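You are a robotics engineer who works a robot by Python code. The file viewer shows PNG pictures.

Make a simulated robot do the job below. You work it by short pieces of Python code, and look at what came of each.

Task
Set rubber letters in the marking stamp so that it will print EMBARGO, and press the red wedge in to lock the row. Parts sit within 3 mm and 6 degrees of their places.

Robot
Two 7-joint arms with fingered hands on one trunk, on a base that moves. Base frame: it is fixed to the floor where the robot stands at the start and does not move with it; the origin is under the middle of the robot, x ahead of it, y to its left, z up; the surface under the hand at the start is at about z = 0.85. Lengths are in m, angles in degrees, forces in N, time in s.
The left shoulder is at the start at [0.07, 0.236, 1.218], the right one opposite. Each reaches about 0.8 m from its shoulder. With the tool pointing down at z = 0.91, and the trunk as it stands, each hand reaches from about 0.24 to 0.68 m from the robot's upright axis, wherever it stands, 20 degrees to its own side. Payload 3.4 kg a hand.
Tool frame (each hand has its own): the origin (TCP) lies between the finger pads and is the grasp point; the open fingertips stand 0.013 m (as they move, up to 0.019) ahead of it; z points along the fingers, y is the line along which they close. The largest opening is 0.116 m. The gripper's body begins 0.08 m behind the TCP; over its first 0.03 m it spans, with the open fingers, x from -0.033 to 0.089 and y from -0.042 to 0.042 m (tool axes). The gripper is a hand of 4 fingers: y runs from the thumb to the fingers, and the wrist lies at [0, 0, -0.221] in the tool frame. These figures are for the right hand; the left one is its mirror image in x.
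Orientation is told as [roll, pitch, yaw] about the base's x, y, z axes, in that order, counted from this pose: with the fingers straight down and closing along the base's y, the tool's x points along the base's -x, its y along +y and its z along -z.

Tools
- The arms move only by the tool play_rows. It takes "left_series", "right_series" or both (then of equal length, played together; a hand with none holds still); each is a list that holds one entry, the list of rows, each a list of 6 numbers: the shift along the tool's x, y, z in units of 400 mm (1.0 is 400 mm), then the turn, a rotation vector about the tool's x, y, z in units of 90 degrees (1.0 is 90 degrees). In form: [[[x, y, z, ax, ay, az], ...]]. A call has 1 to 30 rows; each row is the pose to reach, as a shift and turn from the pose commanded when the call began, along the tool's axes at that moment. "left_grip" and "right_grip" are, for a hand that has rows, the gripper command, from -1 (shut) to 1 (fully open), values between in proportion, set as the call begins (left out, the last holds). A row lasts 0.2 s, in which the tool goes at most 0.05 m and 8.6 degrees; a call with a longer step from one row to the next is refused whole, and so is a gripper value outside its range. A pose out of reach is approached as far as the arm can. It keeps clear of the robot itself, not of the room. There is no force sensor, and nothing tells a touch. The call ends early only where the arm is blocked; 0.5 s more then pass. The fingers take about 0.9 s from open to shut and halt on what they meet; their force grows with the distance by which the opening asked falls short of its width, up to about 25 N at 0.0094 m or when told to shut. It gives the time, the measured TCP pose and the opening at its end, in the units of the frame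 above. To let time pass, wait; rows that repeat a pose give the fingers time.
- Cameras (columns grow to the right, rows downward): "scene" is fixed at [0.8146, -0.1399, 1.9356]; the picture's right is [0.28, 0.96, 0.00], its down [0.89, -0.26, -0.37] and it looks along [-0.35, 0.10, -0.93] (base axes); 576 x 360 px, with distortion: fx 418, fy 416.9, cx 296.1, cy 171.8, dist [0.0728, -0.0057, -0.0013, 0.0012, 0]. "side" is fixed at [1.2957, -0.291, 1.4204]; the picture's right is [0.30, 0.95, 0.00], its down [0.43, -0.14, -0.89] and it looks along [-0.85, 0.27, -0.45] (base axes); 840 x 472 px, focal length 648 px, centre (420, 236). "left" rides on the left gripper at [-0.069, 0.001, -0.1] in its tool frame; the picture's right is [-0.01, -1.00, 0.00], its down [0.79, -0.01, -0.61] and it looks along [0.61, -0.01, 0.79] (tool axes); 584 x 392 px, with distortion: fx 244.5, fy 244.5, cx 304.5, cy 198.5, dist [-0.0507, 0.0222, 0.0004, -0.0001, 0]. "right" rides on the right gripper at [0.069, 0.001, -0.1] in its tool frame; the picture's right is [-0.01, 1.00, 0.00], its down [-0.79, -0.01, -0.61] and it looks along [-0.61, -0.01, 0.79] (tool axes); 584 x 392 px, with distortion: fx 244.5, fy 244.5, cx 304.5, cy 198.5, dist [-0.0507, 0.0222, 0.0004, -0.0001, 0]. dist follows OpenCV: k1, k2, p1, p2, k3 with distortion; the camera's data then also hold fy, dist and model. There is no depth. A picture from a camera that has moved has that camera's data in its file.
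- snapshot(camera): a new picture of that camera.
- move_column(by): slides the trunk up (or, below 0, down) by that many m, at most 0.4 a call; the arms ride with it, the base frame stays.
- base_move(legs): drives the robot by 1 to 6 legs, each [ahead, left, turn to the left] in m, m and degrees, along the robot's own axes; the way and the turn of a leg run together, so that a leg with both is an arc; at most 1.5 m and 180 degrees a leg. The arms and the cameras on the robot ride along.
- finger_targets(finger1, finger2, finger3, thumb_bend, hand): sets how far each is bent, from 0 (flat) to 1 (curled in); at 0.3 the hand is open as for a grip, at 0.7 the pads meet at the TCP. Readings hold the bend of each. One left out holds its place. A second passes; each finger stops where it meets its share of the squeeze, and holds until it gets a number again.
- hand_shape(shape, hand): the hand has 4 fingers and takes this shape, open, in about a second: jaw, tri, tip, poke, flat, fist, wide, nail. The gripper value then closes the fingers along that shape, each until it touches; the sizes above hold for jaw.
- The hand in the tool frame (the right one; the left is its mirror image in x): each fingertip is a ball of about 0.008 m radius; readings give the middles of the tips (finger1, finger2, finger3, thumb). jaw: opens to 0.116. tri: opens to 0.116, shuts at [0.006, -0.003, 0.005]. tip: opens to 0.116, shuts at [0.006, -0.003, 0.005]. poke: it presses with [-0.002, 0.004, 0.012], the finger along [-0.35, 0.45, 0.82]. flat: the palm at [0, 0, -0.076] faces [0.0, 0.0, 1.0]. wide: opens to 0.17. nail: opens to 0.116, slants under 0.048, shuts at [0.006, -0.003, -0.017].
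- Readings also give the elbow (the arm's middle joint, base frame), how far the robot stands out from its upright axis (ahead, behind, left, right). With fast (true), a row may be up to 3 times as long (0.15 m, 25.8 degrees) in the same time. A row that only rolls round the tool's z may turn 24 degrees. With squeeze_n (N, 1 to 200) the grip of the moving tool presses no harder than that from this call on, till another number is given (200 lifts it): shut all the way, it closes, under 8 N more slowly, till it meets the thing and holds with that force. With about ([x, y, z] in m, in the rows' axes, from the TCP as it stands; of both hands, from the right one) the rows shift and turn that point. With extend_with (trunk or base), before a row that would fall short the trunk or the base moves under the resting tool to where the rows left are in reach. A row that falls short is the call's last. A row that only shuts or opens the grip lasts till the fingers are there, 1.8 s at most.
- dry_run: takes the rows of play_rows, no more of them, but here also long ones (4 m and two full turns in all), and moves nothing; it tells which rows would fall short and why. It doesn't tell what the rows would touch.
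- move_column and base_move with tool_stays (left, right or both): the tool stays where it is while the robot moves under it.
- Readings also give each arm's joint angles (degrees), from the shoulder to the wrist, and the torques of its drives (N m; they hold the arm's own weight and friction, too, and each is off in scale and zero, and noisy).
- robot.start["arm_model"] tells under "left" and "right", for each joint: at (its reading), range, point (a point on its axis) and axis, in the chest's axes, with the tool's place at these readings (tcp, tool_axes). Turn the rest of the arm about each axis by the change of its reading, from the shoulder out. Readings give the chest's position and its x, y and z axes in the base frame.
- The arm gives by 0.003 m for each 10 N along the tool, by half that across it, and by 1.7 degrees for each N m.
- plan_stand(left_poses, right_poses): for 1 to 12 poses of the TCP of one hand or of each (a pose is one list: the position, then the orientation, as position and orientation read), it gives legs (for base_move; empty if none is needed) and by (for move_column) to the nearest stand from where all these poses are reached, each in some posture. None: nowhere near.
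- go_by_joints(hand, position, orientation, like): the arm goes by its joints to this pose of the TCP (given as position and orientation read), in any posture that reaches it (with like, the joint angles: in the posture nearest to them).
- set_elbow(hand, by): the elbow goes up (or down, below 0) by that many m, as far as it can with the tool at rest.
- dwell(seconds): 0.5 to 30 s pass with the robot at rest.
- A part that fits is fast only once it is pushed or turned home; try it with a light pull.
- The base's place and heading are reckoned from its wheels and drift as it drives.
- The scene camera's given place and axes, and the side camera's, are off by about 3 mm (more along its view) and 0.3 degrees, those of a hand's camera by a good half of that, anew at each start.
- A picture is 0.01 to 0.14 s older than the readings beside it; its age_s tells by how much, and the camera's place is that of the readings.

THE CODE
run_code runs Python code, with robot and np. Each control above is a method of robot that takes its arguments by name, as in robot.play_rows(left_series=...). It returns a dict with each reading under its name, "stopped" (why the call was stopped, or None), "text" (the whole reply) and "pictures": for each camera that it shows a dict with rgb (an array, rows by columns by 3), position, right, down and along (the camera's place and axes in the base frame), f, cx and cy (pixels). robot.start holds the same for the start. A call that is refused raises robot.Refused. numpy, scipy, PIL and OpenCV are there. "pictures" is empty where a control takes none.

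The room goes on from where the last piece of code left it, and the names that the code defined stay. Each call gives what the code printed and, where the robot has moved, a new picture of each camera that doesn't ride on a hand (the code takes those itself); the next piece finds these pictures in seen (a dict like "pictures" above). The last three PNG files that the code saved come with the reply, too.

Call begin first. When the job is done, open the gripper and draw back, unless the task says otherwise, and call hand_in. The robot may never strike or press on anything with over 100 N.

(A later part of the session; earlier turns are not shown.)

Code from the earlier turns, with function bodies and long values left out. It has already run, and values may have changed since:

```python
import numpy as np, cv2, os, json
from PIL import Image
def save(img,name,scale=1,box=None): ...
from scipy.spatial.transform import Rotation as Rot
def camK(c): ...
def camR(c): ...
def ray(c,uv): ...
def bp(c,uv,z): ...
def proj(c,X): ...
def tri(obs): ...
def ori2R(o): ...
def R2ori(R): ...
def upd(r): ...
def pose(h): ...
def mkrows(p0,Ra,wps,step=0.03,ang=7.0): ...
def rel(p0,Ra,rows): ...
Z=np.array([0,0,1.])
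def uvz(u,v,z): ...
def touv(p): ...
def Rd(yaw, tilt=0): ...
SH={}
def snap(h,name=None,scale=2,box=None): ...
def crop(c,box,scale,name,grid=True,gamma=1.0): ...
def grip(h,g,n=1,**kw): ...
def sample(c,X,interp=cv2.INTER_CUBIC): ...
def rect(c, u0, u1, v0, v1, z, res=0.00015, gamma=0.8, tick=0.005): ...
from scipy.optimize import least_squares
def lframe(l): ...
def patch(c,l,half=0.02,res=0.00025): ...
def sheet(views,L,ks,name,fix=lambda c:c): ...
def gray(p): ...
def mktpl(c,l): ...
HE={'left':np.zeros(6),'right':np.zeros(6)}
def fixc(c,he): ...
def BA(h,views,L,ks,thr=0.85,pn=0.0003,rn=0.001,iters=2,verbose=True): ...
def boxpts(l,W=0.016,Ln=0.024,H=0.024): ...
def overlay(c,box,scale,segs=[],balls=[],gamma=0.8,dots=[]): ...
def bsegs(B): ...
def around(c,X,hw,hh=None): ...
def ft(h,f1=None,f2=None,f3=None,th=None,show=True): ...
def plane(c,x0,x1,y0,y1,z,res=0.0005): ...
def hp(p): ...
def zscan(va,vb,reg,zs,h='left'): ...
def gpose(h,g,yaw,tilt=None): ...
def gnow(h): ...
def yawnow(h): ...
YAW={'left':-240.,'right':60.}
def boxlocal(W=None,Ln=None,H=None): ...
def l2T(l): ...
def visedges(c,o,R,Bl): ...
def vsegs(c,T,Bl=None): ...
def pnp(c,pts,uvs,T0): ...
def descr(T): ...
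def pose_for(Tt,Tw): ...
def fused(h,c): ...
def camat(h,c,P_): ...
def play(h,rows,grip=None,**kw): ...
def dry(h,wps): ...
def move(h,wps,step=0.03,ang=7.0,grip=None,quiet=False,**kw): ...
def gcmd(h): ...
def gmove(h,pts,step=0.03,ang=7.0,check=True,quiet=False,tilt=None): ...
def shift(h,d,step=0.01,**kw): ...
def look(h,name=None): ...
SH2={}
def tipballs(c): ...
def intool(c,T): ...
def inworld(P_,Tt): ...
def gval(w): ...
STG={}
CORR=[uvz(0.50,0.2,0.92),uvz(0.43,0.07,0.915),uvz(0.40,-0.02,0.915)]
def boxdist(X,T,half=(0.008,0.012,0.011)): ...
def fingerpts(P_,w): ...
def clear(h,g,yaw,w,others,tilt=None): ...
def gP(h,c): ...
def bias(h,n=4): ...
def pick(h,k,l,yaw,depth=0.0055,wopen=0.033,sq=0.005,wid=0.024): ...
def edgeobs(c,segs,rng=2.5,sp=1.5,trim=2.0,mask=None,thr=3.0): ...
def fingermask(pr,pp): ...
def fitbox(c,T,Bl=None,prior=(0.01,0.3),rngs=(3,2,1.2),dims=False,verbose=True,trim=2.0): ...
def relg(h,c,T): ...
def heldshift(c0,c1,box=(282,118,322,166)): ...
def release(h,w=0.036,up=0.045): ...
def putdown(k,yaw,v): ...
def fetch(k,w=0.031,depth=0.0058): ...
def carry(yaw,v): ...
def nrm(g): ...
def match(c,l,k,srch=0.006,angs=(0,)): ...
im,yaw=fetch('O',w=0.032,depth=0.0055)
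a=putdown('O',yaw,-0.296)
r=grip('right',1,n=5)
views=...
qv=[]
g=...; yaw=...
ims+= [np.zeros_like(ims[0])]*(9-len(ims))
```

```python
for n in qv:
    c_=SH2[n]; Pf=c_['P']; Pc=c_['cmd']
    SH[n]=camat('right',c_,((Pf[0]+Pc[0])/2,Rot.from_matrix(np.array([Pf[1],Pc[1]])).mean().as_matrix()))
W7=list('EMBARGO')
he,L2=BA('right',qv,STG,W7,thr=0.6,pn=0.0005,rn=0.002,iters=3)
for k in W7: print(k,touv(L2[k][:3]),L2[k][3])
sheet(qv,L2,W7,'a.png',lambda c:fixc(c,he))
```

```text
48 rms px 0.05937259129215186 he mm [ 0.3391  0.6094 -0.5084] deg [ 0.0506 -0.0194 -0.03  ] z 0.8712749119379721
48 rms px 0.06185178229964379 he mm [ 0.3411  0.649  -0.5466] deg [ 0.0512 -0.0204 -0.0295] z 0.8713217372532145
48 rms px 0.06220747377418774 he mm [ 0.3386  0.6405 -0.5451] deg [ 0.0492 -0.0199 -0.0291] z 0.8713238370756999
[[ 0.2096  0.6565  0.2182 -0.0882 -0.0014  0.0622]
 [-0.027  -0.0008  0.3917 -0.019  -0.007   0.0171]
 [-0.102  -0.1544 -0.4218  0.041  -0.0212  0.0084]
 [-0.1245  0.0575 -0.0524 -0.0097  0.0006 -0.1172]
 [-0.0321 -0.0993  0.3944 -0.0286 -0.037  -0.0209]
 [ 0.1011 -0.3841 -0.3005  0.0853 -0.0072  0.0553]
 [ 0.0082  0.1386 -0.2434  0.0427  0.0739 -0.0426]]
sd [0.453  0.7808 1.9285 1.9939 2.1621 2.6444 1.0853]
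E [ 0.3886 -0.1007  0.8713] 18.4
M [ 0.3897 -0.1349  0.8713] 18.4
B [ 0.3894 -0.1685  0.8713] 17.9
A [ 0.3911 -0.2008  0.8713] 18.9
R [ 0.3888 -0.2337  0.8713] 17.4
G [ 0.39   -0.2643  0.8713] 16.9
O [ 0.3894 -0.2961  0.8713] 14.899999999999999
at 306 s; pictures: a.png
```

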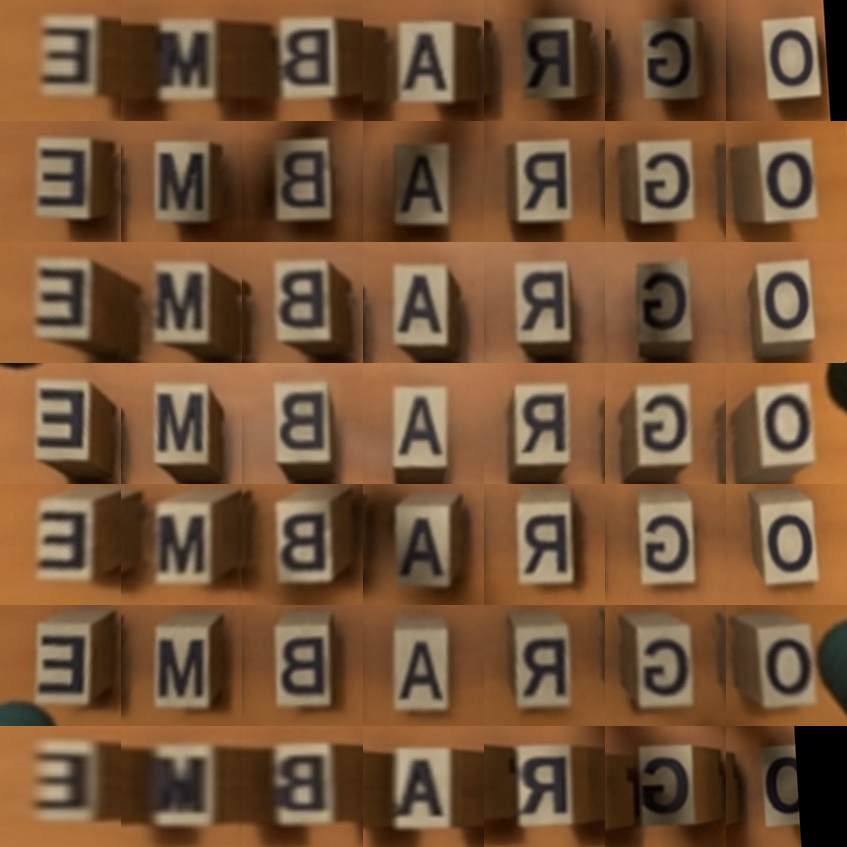

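```python
HE['right']=he; STG=L2
gmove('right',[(uvz(0.40,-0.28,1.0),108.9),(uvz(0.4335,-0.45,1.0),108.9)],tilt=0,quiet=True)
views=[(uvz(0.4335,-0.455,0.965),108.9,30),(uvz(0.4335,-0.505,0.96),108.9,35),(uvz(0.4335,-0.555,0.965),108.9,25),(uvz(0.4335,-0.55,0.96),108.9,-15),(uvz(0.4335,-0.47,0.96),108.9,-15),(uvz(0.43,-0.51,0.985),18.9,-10),(uvz(0.43,-0.51,0.985),198.9,0)]
ims=[];sv=[]
for i,(g,yaw,t) in enumerate(views):
    try:
        if abs(yaw-YAW['right'])>30: shift('right',Z*0.02,quiet=True); gmove('right',[(g+Z*0.02,(yaw+YAW['right'])/2)],tilt=0,quiet=True)
        gmove('right',[(g,yaw)],tilt=t)
    except RuntimeError as e: print(i,e); continue
    c=look('right','c%d'%i); sv.append('c%d'%i); ims.append(c['rgb'])
ims+= [np.zeros_like(ims[0])]*(9-len(ims))
Image.fromarray(np.vstack([np.hstack(ims[i:i+3]) for i in (0,3,6)])).save('a.png')
```

```text
right g [ 433.5 -455.   965. ] err [ 0.4 -0.4  0.2] rot [-0.  -0.3  0.3] w 0.1161 q [91.3, 47.6, -118.8, 117.7, -120.5, 90.0, 57.7]
right g [ 433.5 -505.   960. ] err [-1.4  1.9  1.3] rot [-0.4  0.2 -0. ] w 0.1161 q [90.8, 50.3, -122.2, 113.8, -126.0, 89.1, 54.2]
right g [ 433.5 -555.   965. ] err [-1.7  1.5 -0.2] rot [-0.2  0.   0.1] w 0.1161 q [94.0, 62.3, -120.1, 110.5, -120.0, 79.0, 37.7]
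right g [ 433.5 -550.   960. ] err [-1.5 -0.5 -0.8] rot [-0.   0.1 -0.4] w 0.1161 q [89.2, 70.3, -109.5, 88.9, -74.0, 70.4, -5.3]
right g [ 433.5 -470.   960. ] err [-0.6 -0.2  1.1] rot [-0.1 -0.  -0.4] w 0.1161 q [91.8, 69.4, -112.4, 103.5, -78.8, 66.2, 10.4]
right g [ 430. -510.  985.] err [-1.1  0.4  2. ] rot [-0.2  0.2 -0. ] w 0.1161 q [93.5, 75.8, -109.9, 110.1, -98.0, 64.9, 107.0]
right g [ 430. -510.  985.] err [ 0.3 -0.9  0. ] rot [-0.2  0.3  0.1] w 0.1161 q [89.1, 75.3, -105.6, 109.3, -95.9, 74.7, -73.9]
at 329 s; pictures: scene, side, a.png
```

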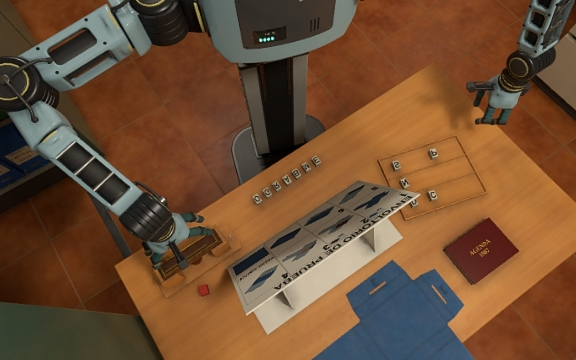

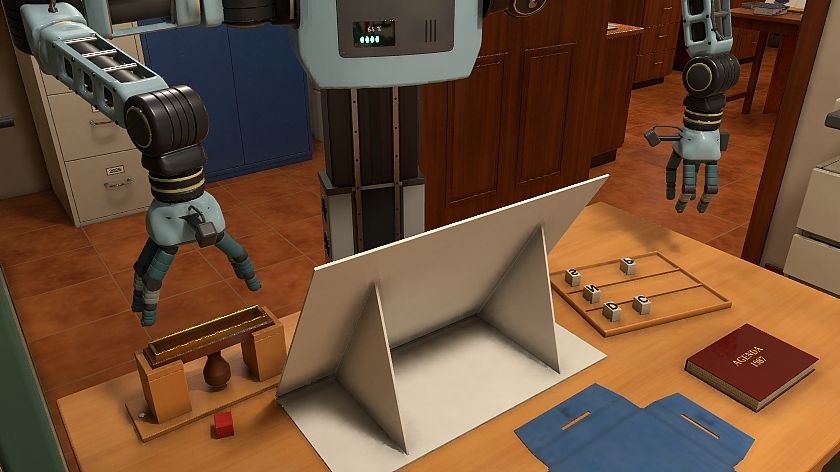

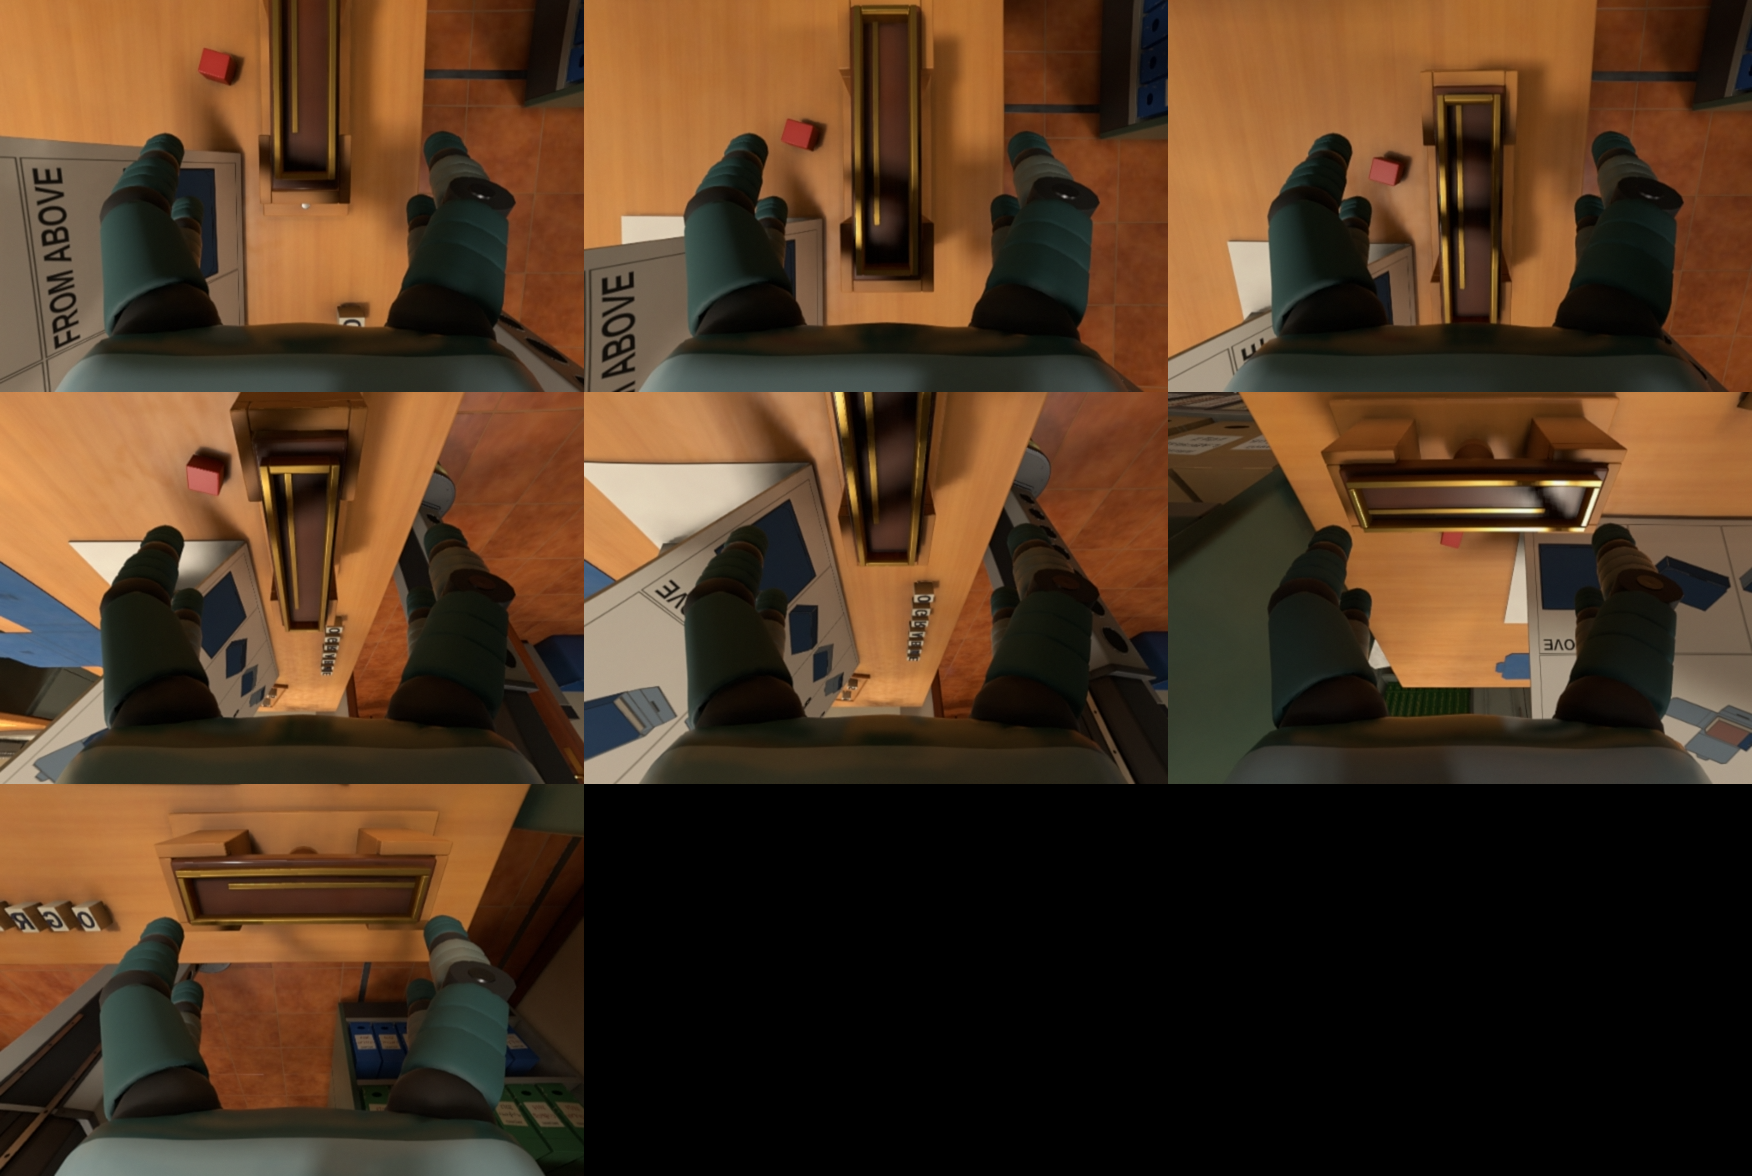

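```python
def best(n,h='right',wc=0.6):
    c_=SH2[n]; Pf=c_['P']; Pc=c_['cmd']
    return fixc(camat(h,c_,(Pf[0]*(1-wc)+(Pc[0]+BIAS[h])*wc,Rot.from_matrix(np.array([Pf[1],Pc[1]])).mean([0.8,0.2]).as_matrix())),HE[h])
E_=np.array([SH2[n]['P'][0]-SH2[n]['cmd'][0] for n in qv+sv]); print(np.round(E_*1e3,1).T)
BIAS={'right':E_.mean(0),'left':np.zeros(3)}
ims=[rect(best(k),0.411,0.456,-0.590,-0.425,0.9485,0.00015,gamma=0.65) for k in ['c1','c2','c3','c5','c6']]
Image.fromarray(np.vstack(ims)).save('a.png')
a=crop(SH2['c0'],(260,110,350,200),7,None,gamma=0.6); b=crop(SH2['c2'],(255,75,345,165),7,None,gamma=0.6)
d=crop(SH2['c3'],(255,45,345,135),7,None,gamma=0.6); e=crop(SH2['c4'],(255,100,345,190),7,None,gamma=0.6)
Image.fromarray(np.vstack([np.hstack([a,b]),np.hstack([d,e])])).save('b.png')
```

```text
[[-1.4 -0.6  0.4  0.5 -1.3 -1.8 -1.   0.3 -2.1 -2.6 -1.7 -0.5 -1.1 -0.6]
 [ 0.6 -0.6 -1.5 -0.8 -0.6 -0.5 -0.1  0.2  0.1  0.5 -1.  -0.4 -0.7 -1.4]
 [ 0.3 -1.3 -0.5 -2.  -0.9 -0.9 -1.  -0.5  0.1 -0.6 -0.5  1.2  1.8  0.6]]
at 329 s; pictures: a.png, b.png
```

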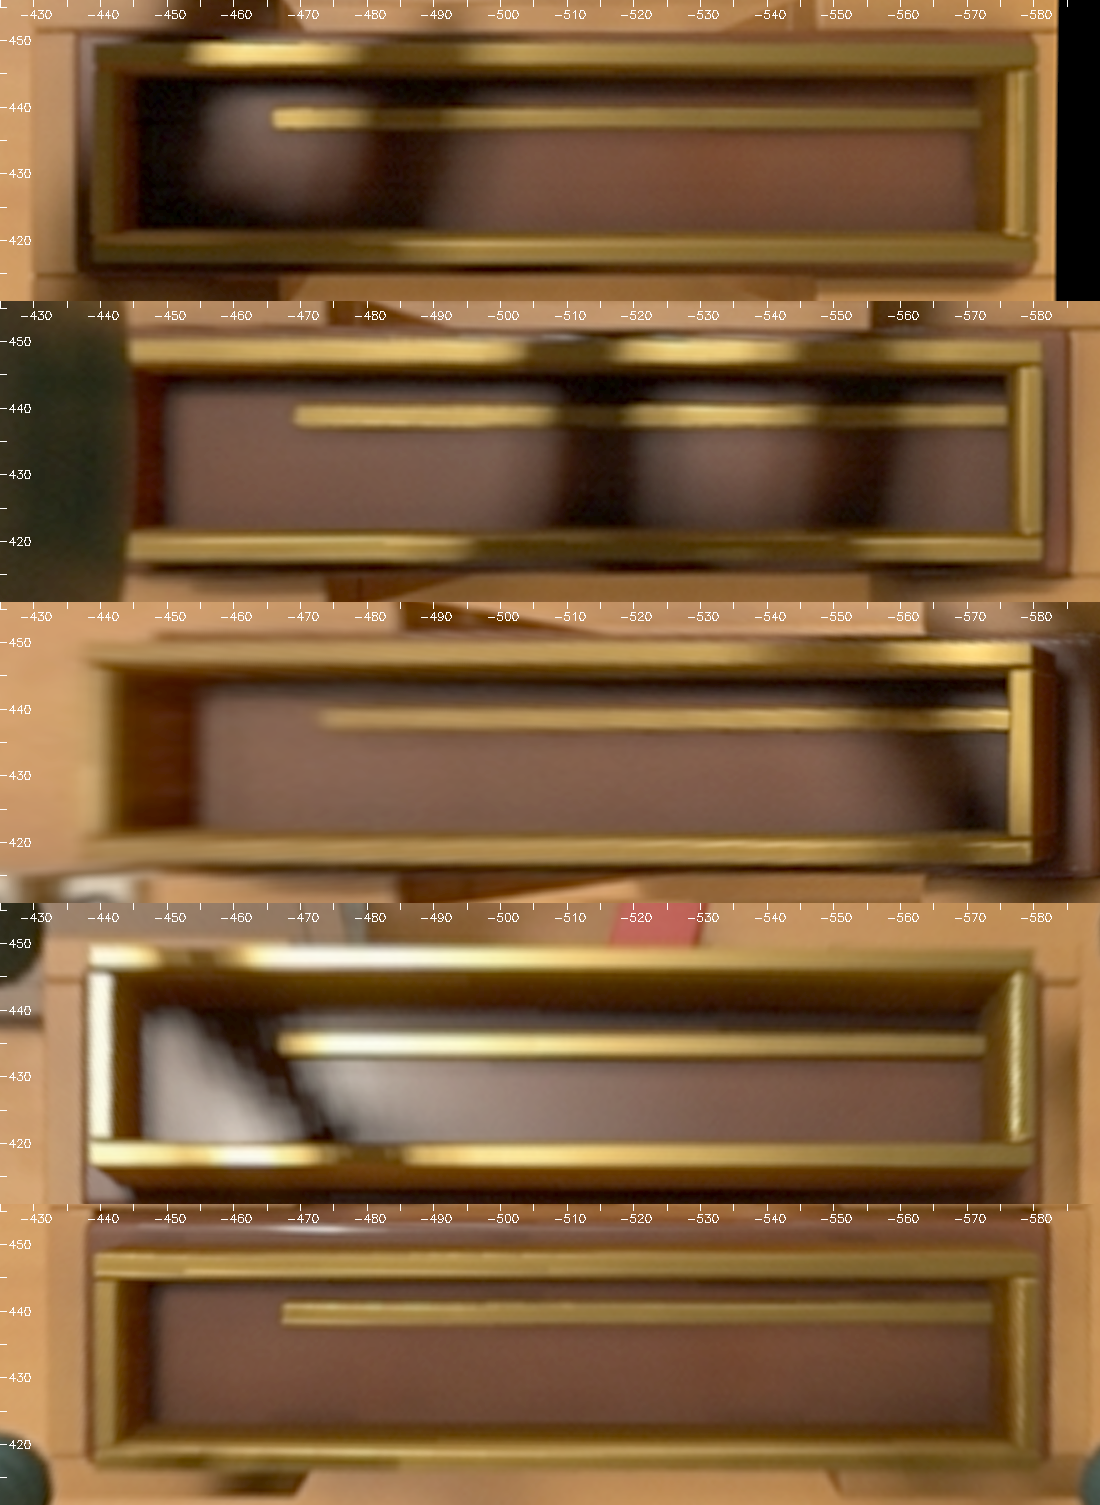

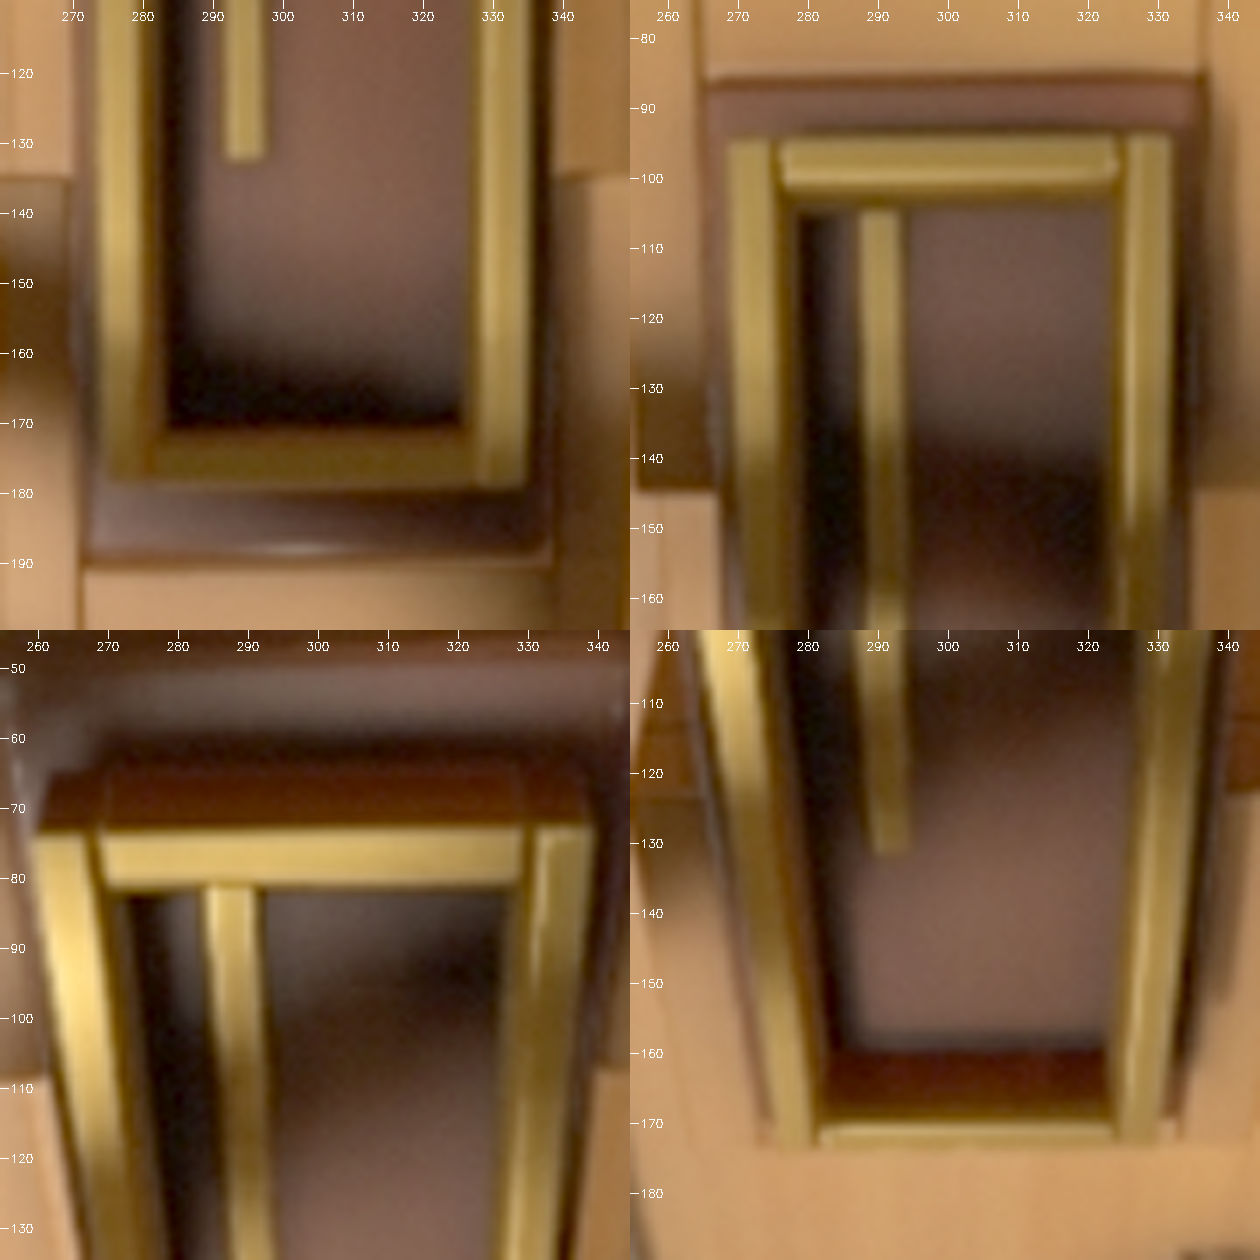

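```python
X,res=tri([(best('c0'),(215,63)),(best('c1'),(214,133)),(best('c2'),(217,170)),(best('c3'),(204,88))]); print(touv(X),res)
WG=X.copy()
gmove('right',[(uvz(0.45,-0.53,1.0),108.9)],tilt=0,quiet=True)
grip('right',gval(0.05),n=4)
ims=[];wv=[]
for i,(g,yaw,t) in enumerate([(uvz(0.525,-0.55,0.925),97,-20),(uvz(0.525,-0.535,0.895),97,-20),(uvz(0.53,-0.535,0.93),97,10)]):
    try: gmove('right',[(np.r_[g[:2],max(g[2],gcmd('right')[2])],yaw),(g,yaw)],tilt=t)
    except RuntimeError as e: print(i,e); continue
    c=look('right','w%d'%i); wv.append('w%d'%i); ims.append(overlay(c,around(c,WG-Z*0.01,40),7,gamma=0.6))
Image.fromarray(np.hstack(ims)).save('a.png'); save(c['rgb'],'b.png',1.5)
```

```text
[ 0.5088 -0.5335  0.8683] [array([-0.5, -0.4]), array([-0.2, -0.5]), array([0.4, 1.4]), array([ 0.1, -1. ])]
right g [ 525. -550.  925.] err [-0.4  0.3  1.4] rot [ 0.1 -0.1 -0.1] w 0.0498 q [72.4, 49.8, -91.6, 57.9, -70.6, 71.6, -5.0]
right g [ 525. -535.  895.] err [-1.4 -1.5  1.9] rot [ 0.1  0.  -0.1] w 0.0498 q [69.1, 47.8, -91.9, 57.2, -71.0, 68.0, -4.9]
right g [ 530. -535.  930.] err [-0.8  0.5 -0.5] rot [-0.1 -0.4 -0. ] w 0.0498 q [82.7, 44.1, -107.7, 76.4, -99.6, 71.1, 29.8]
at 340 s; pictures: scene, side, a.png, b.png
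```

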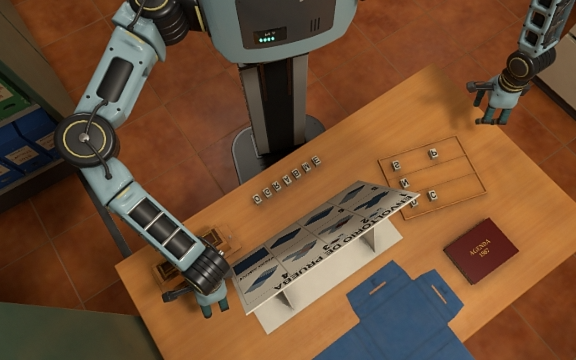

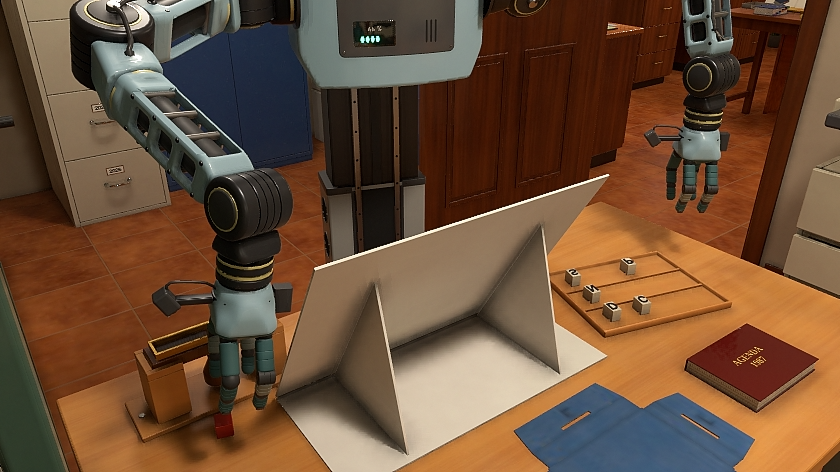

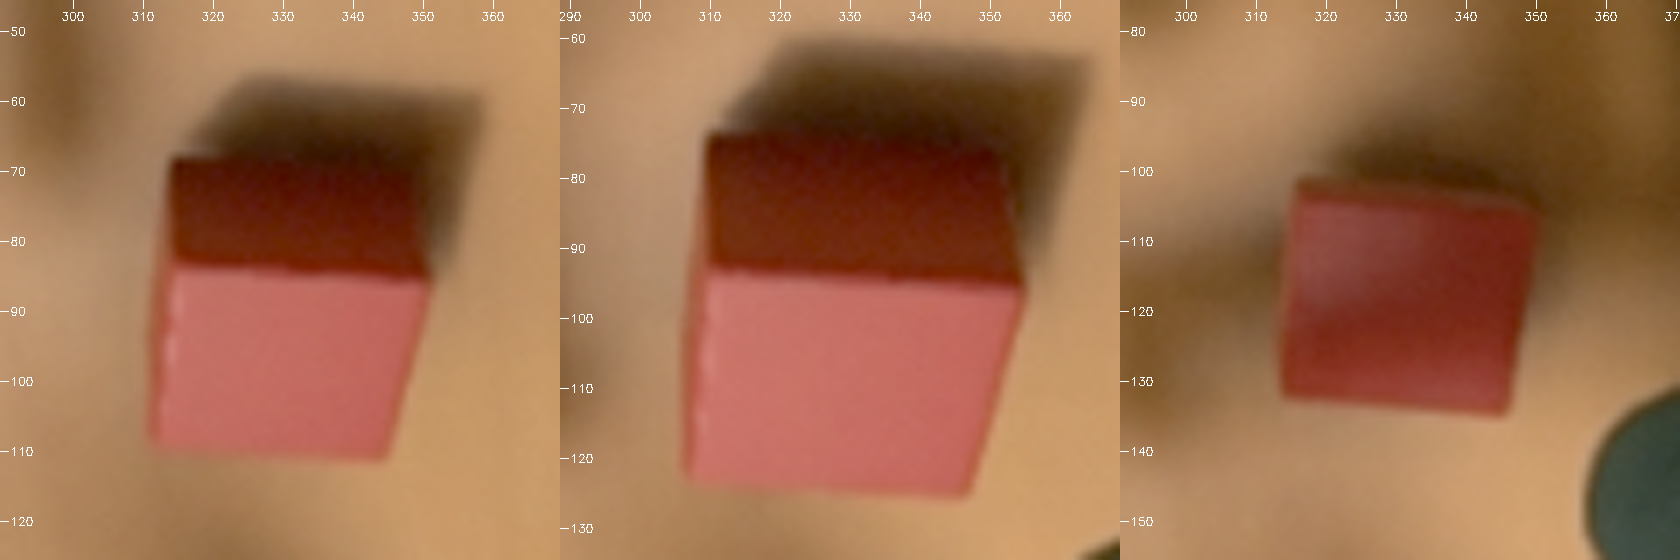

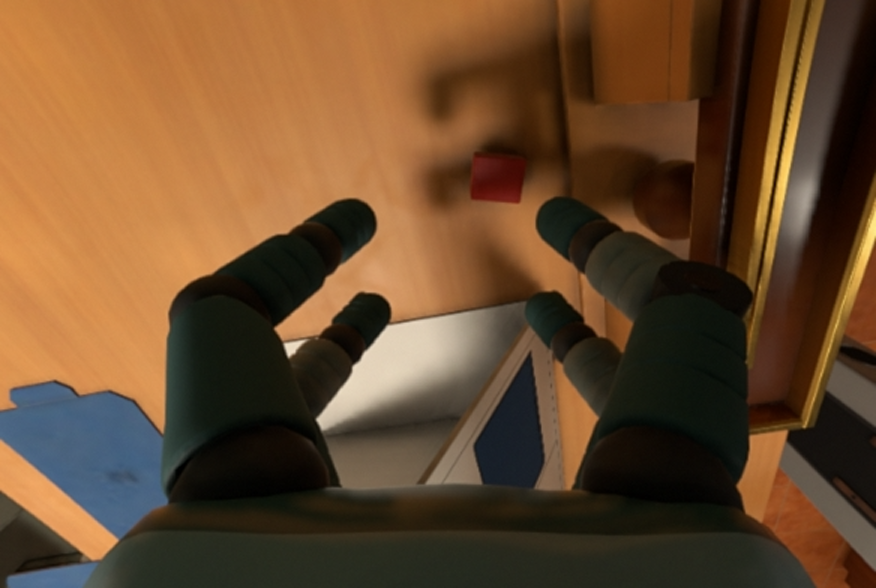

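```python
gmove('right',[(uvz(0.535,-0.55,1.0),97)],tilt=10,quiet=True)
gmove('right',[(uvz(0.4335,-0.555,1.0),108.9)],tilt=0,quiet=True)
grip('right',1,n=4)
gmove('right',[(uvz(0.4335,-0.55,0.96),108.9)],tilt=-15)
c=look('right','c7')
ims=[rect(best(k),0.411,0.456,-0.590,-0.425,0.9485,0.00015,gamma=0.65) for k in ['c3','c7']]
Image.fromarray(np.vstack(ims)).save('a.png')
def P7(pts,k): 
    bx=around(best(k),WG-Z*0.01,40); return None
obsW={'w0':{0:(314.6,83.6),1:(350.9,85.7),2:(344.6,111.3),3:(310.8,109.2),4:(313.9,68.0),5:(347.7,69.9)},
'w1':{0:(309.7,93.0),1:(355.0,95.7),2:(347.0,125.6),3:(305.9,123.0),4:(309.4,73.3),5:(350.8,75.8)},
'w2':{0:(315.9,103.6),1:(350.2,106.0),2:(346.0,135.0),3:(313.4,132.5),4:(315.9,100.7)}}
def wedgeB(d): # a: top length (local y), b: top width (local x), a2,b2 bottom, h
    a,b,a2,b2,h=d
    return np.array([[b/2,a/2,0],[b/2,-a/2,0],[-b/2,-a/2,0],[-b/2,a/2,0],[b2/2,a2/2,-h],[b2/2,-a2/2,-h],[-b2/2,-a2/2,-h],[-b2/2,a2/2,-h]])
def f(x):
    o,R=l2T(x[:4]); B=o+wedgeB(x[4:9])@R.T; res=[]
    for i,(k,ob) in enumerate(obsW.items()):
        c=best(k); c['position']=c['position']+x[9+3*i:12+3*i]
        for j,uv in ob.items(): res+=list((proj(c,B[j])[0]-uv)/0.3)
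    return np.r_[res,x[9:]/0.0006,(x[2]-x[8]-0.85)/0.001]
so=least_squares(f,np.r_[WG,5,0.023,0.02,0.023,0.02,0.018,np.zeros(9)],x_scale=[1e-3]*3+[1]+[1e-3]*14)
x=so.x; print(touv(x[:3]),x[3],x[4:9]*1e3,np.round(so.fun,1)); print(np.sqrt(np.diag(np.linalg.inv(so.jac.T@so.jac)))[:9]*1e3)
WL=x[:4].copy(); WD=x[4:9].copy()
ims=[]
for k in ['w0','w1','w2','c0','c1','c2']:
    c=best(k); o,R=l2T(WL); B=o+wedgeB(WD)@R.T; ims.append(overlay(c,around(c,B.mean(0),32),6,bsegs(B),gamma=0.6))
Image.fromarray(np.vstack([np.hstack(ims[:3]),np.hstack(ims[3:])])).save('b.png')
```

```text
right g [ 433.5 -550.   960. ] err [-1.9 -1.4  0.3] rot [-0.4 -0.   0. ] w 0.1161 q [82.5, 70.4, -101.7, 88.6, -76.8, 71.7, -4.9]
[ 0.5101 -0.5327  0.8681] 2.4025293356759323 [23.251  19.3672 22.6055 19.8596 17.5112] [-1.9 -1.1  0.3  0.4  0.3  0.4  1.1  0.5  0.1 -0.9  0.1  0.9 -1.2 -0.9 -0.1  0.1 -0.3 -0.1  1.6  0.8  0.5 -0.7 -0.4  0.6  0.5  0.1 -0.2  1.2  0.1 -0.7  0.5
 -0.6 -0.8  0.1  0.3 -0.2  0.6 -0.  -0.7 -0.6 -0.3  0.9 -0.3  0.6]
[  0.3748   0.5373   0.802  192.3186   0.1738   0.1629   0.2145   0.5063   0.4233]
at 345 s; pictures: scene, side, a.png, b.png
```

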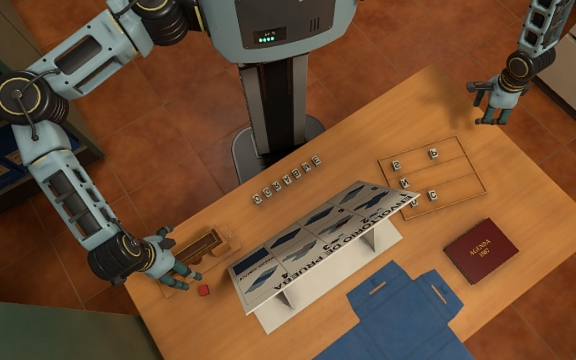

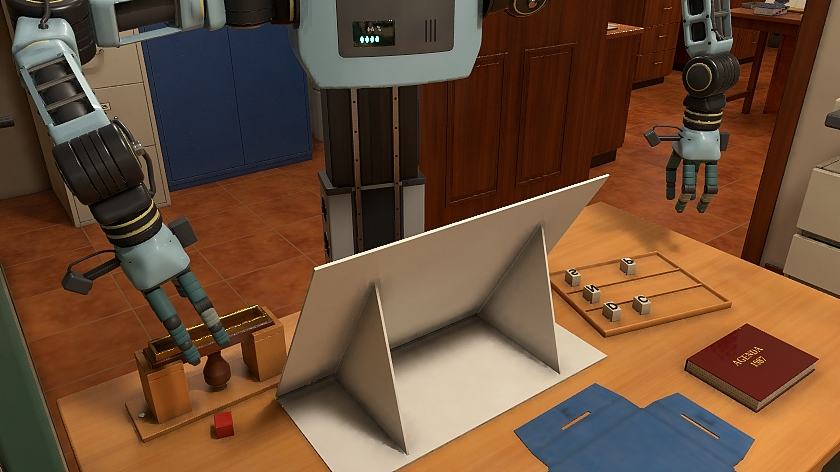

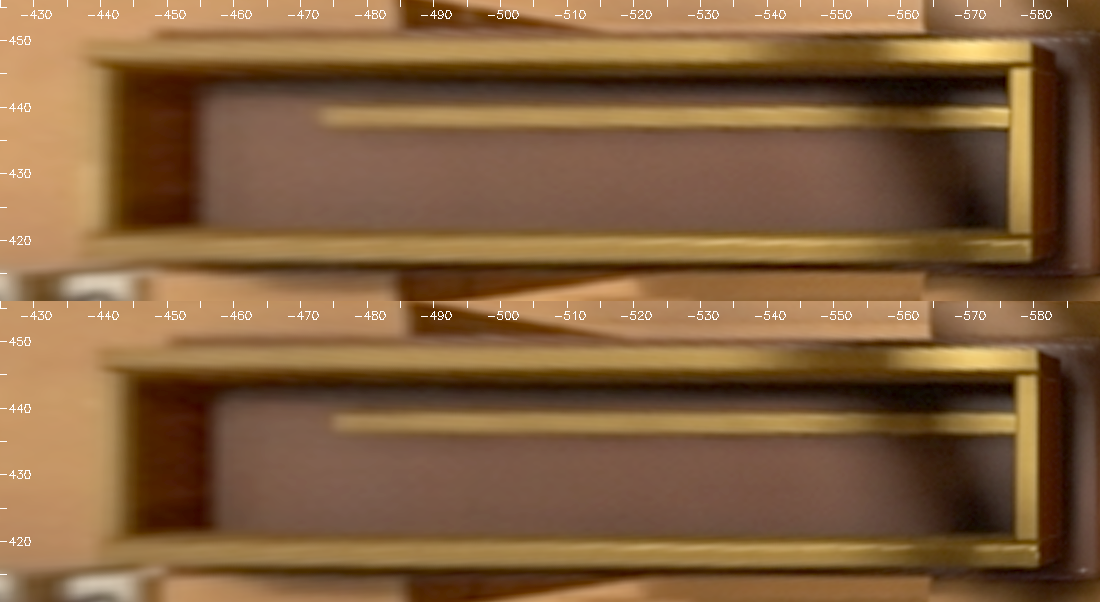

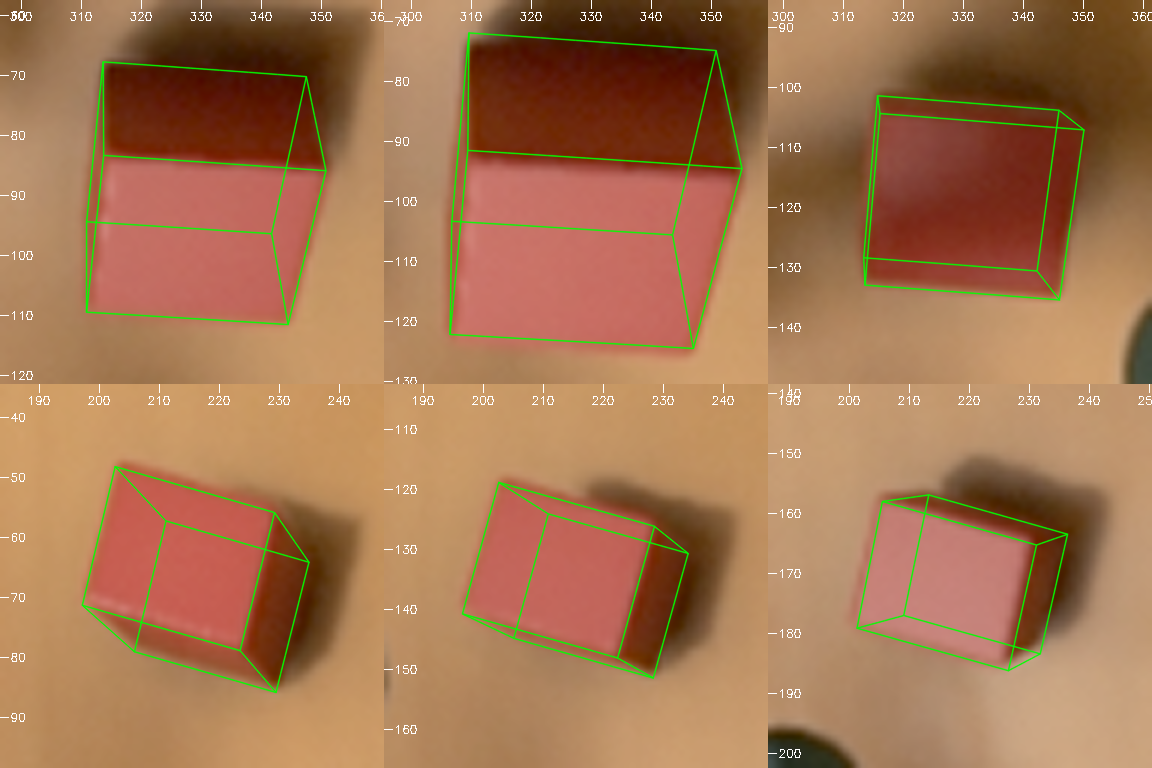

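```python
def eobs(c,a,b,inside=None,wch=None,rng=2.0,sp=1.5,trim=2.0,mask=None,thr=3.0,occl=None):
    # edge points along a-b. inside: 3d point on the bright side (signed gradient of channel mix wch); None: colour gradient
    img=c['rgb'].astype(np.float32); out=[]; a=np.array(a);b=np.array(b)
    ss=np.arange(-rng-1.5,rng+1.51,0.25); s2=ss[2:-2]
    if min((a-c['position'])@c['along'],(b-c['position'])@c['along'])<0.01: return out
    pa,pb=proj(c,[a,b]); Lp=min(np.linalg.norm(pb-pa),400)
    if Lp<2*trim+1: return out
    ts=np.linspace(trim/Lp,1-trim/Lp,max(2,int((Lp-2*trim)/sp)))
    X=a+np.outer(ts,b-a); p=proj(c,X); d=proj(c,X+(b-a)*1e-3)-p; d/=np.linalg.norm(d,axis=1)[:,None]; n=np.c_[-d[:,1],d[:,0]]
    if inside is not None: n*=np.sign(((proj(c,X+np.array(inside)*1e-4)-p)*n).sum(1))[:,None]
    for t,XX,pp,dd,nn in zip(ts,X,p,d,n):
        if not(4<pp[0]<img.shape[1]-5 and 4<pp[1]<315): continue
        if occl is not None and occl(pp): continue
        Q=pp+ss[:,None,None]*nn+np.array([-0.7,0,0.7])[None,:,None]*dd
        pr=cv2.remap(img,Q[...,0].astype(np.float32),Q[...,1].astype(np.float32),cv2.INTER_CUBIC).mean(1)
        if mask is not None and mask(pr,pp): continue
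        gm=np.linalg.norm(pr[4:]-pr[:-4],axis=1) if inside is None else (pr[4:]-pr[:-4])@np.array(wch)
        w=gm*np.exp(-0.5*(s2/rng)**2)
        pk=[i for i in range(1,len(gm)-1) if gm[i]>=gm[i-1] and gm[i]>gm[i+1] and gm[i]>thr and abs(s2[i])<=rng]
        if not pk: continue
        i=max(pk,key=lambda i:w[i]); lo,hi=max(0,i-4),min(len(gm),i+5); ww=np.maximum(gm[lo:hi]-0.6*gm[i],0); s=(s2[lo:hi]@ww)/ww.sum()
        out.append((t,pp+s*nn,nn,gm[i]))
    return out
def glyphmask(pr,pp):
    k=len(pr)//2
    return fingermask(pr,pp) or bool((pr[k-3:k+5,2]>pr[k-3:k+5,0]*0.93).any())
def letter_edges(c,T,Bl,rng,toponly=False,occl=None):
    B=T[0]+Bl@T[1].T; out=[]
    for a,b in visedges(c,T[0],T[1],Bl):
        if b<4: ob=eobs(c,B[a],B[b],B[:4].mean(0)-(B[a]+B[b])/2,(0,0,1),rng,mask=glyphmask,occl=occl)
        elif toponly: continue
        else: ob=eobs(c,B[a],B[b],None,None,rng,mask=fingermask,occl=occl)
        out+=[(a,b)+o for o in ob]
    return out
def edge_res(c,B,ob,sig=0.2):
    ia=np.array([o[0] for o in ob]); ib=np.array([o[1] for o in ob]); t=np.array([o[2] for o in ob])[:,None]
    uv=np.array([o[3] for o in ob]); n=np.array([o[4] for o in ob]); w=np.minimum(1,np.array([o[5] for o in ob])/12)
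    return ((proj(c,B[ia]*(1-t)+B[ib]*t)-uv)*n).sum(1)*w/sig
cams=[fixc(SH[n],HE['right']) for n in qv[:6]]
x=np.r_[0.870,0.016,0.024,0.0,np.ravel([[STG[k][0],STG[k][1],STG[k][3]] for k in W7]),np.zeros(36)]
def unpack(x):
    Ts=[l2T([x[4+3*j],x[5+3*j],x[0],x[6+3*j]]) for j in range(7)]
    cs=[fixc(c,x[25+6*i:31+6*i]) for i,c in enumerate(cams)]
    return Ts,cs,boxlocal(x[1],x[2],0.02)
for rng in (2.5,1.5,1.0):
    Ts,cs,Bl=unpack(x)
    OB=[[letter_edges(c,T,Bl,rng,toponly=True) for T in Ts] for c in cs]
    def f(x):
        Ts,cs,Bl=unpack(x); dv=x[25:].reshape(6,6)
        return np.concatenate([edge_res(c,T[0]+Bl@T[1].T,ob,0.4) for c,obs in zip(cs,OB) for T,ob in zip(Ts,obs) if ob]+[(dv[:,:3]/0.0005).ravel(),(dv[:,3:]/0.002).ravel(),[x[3]]])
    so=least_squares(f,x,x_scale=np.r_[[1e-3]*4,[1e-3,1e-3,1]*7,[1e-3]*36],loss='soft_l1',max_nfev=15); x=so.x
    print(len(so.fun),np.median(np.abs(so.fun))*0.4,x[:3]*1e3)
STB={k:np.r_[x[4+3*j],x[5+3*j],x[0],x[6+3*j]] for j,k in enumerate(W7)}
for k in W7: print(k,touv(STB[k][:3])*1e3,STB[k][3])
Ts,cs,Bl=unpack(x)
Image.fromarray(np.vstack([overlay(cs[i],around(cs[i],Ts[3][0],100,30),8,sum([vsegs(cs[i],T,Bl) for T in Ts],[]),gamma=0.6) for i in (3,5)])).save('a.png')
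```

```text
2151 0.10139204514438156 [870.5866  16.1308  24.0551]
2201 0.09862538635495183 [870.404   16.1105  24.0242]
2182 0.09884895221696638 [870.4001  16.1133  24.0261]
E [ 389.7206 -101.9822  870.4001] 17.081458813315894
M [ 389.7739 -135.3935  870.4001] 18.086612963433637
B [ 389.9405 -169.1055  870.4001] 19.37172620188176
A [ 390.4142 -200.7466  870.4001] 18.878520252313443
R [ 389.0344 -234.1384  870.4001] 19.05349889084736
G [ 390.2128 -265.0963  870.4001] 19.44533160270767
O [ 389.666  -297.4177  870.4001] 19.655697207671356
at 345 s; pictures: a.png
```

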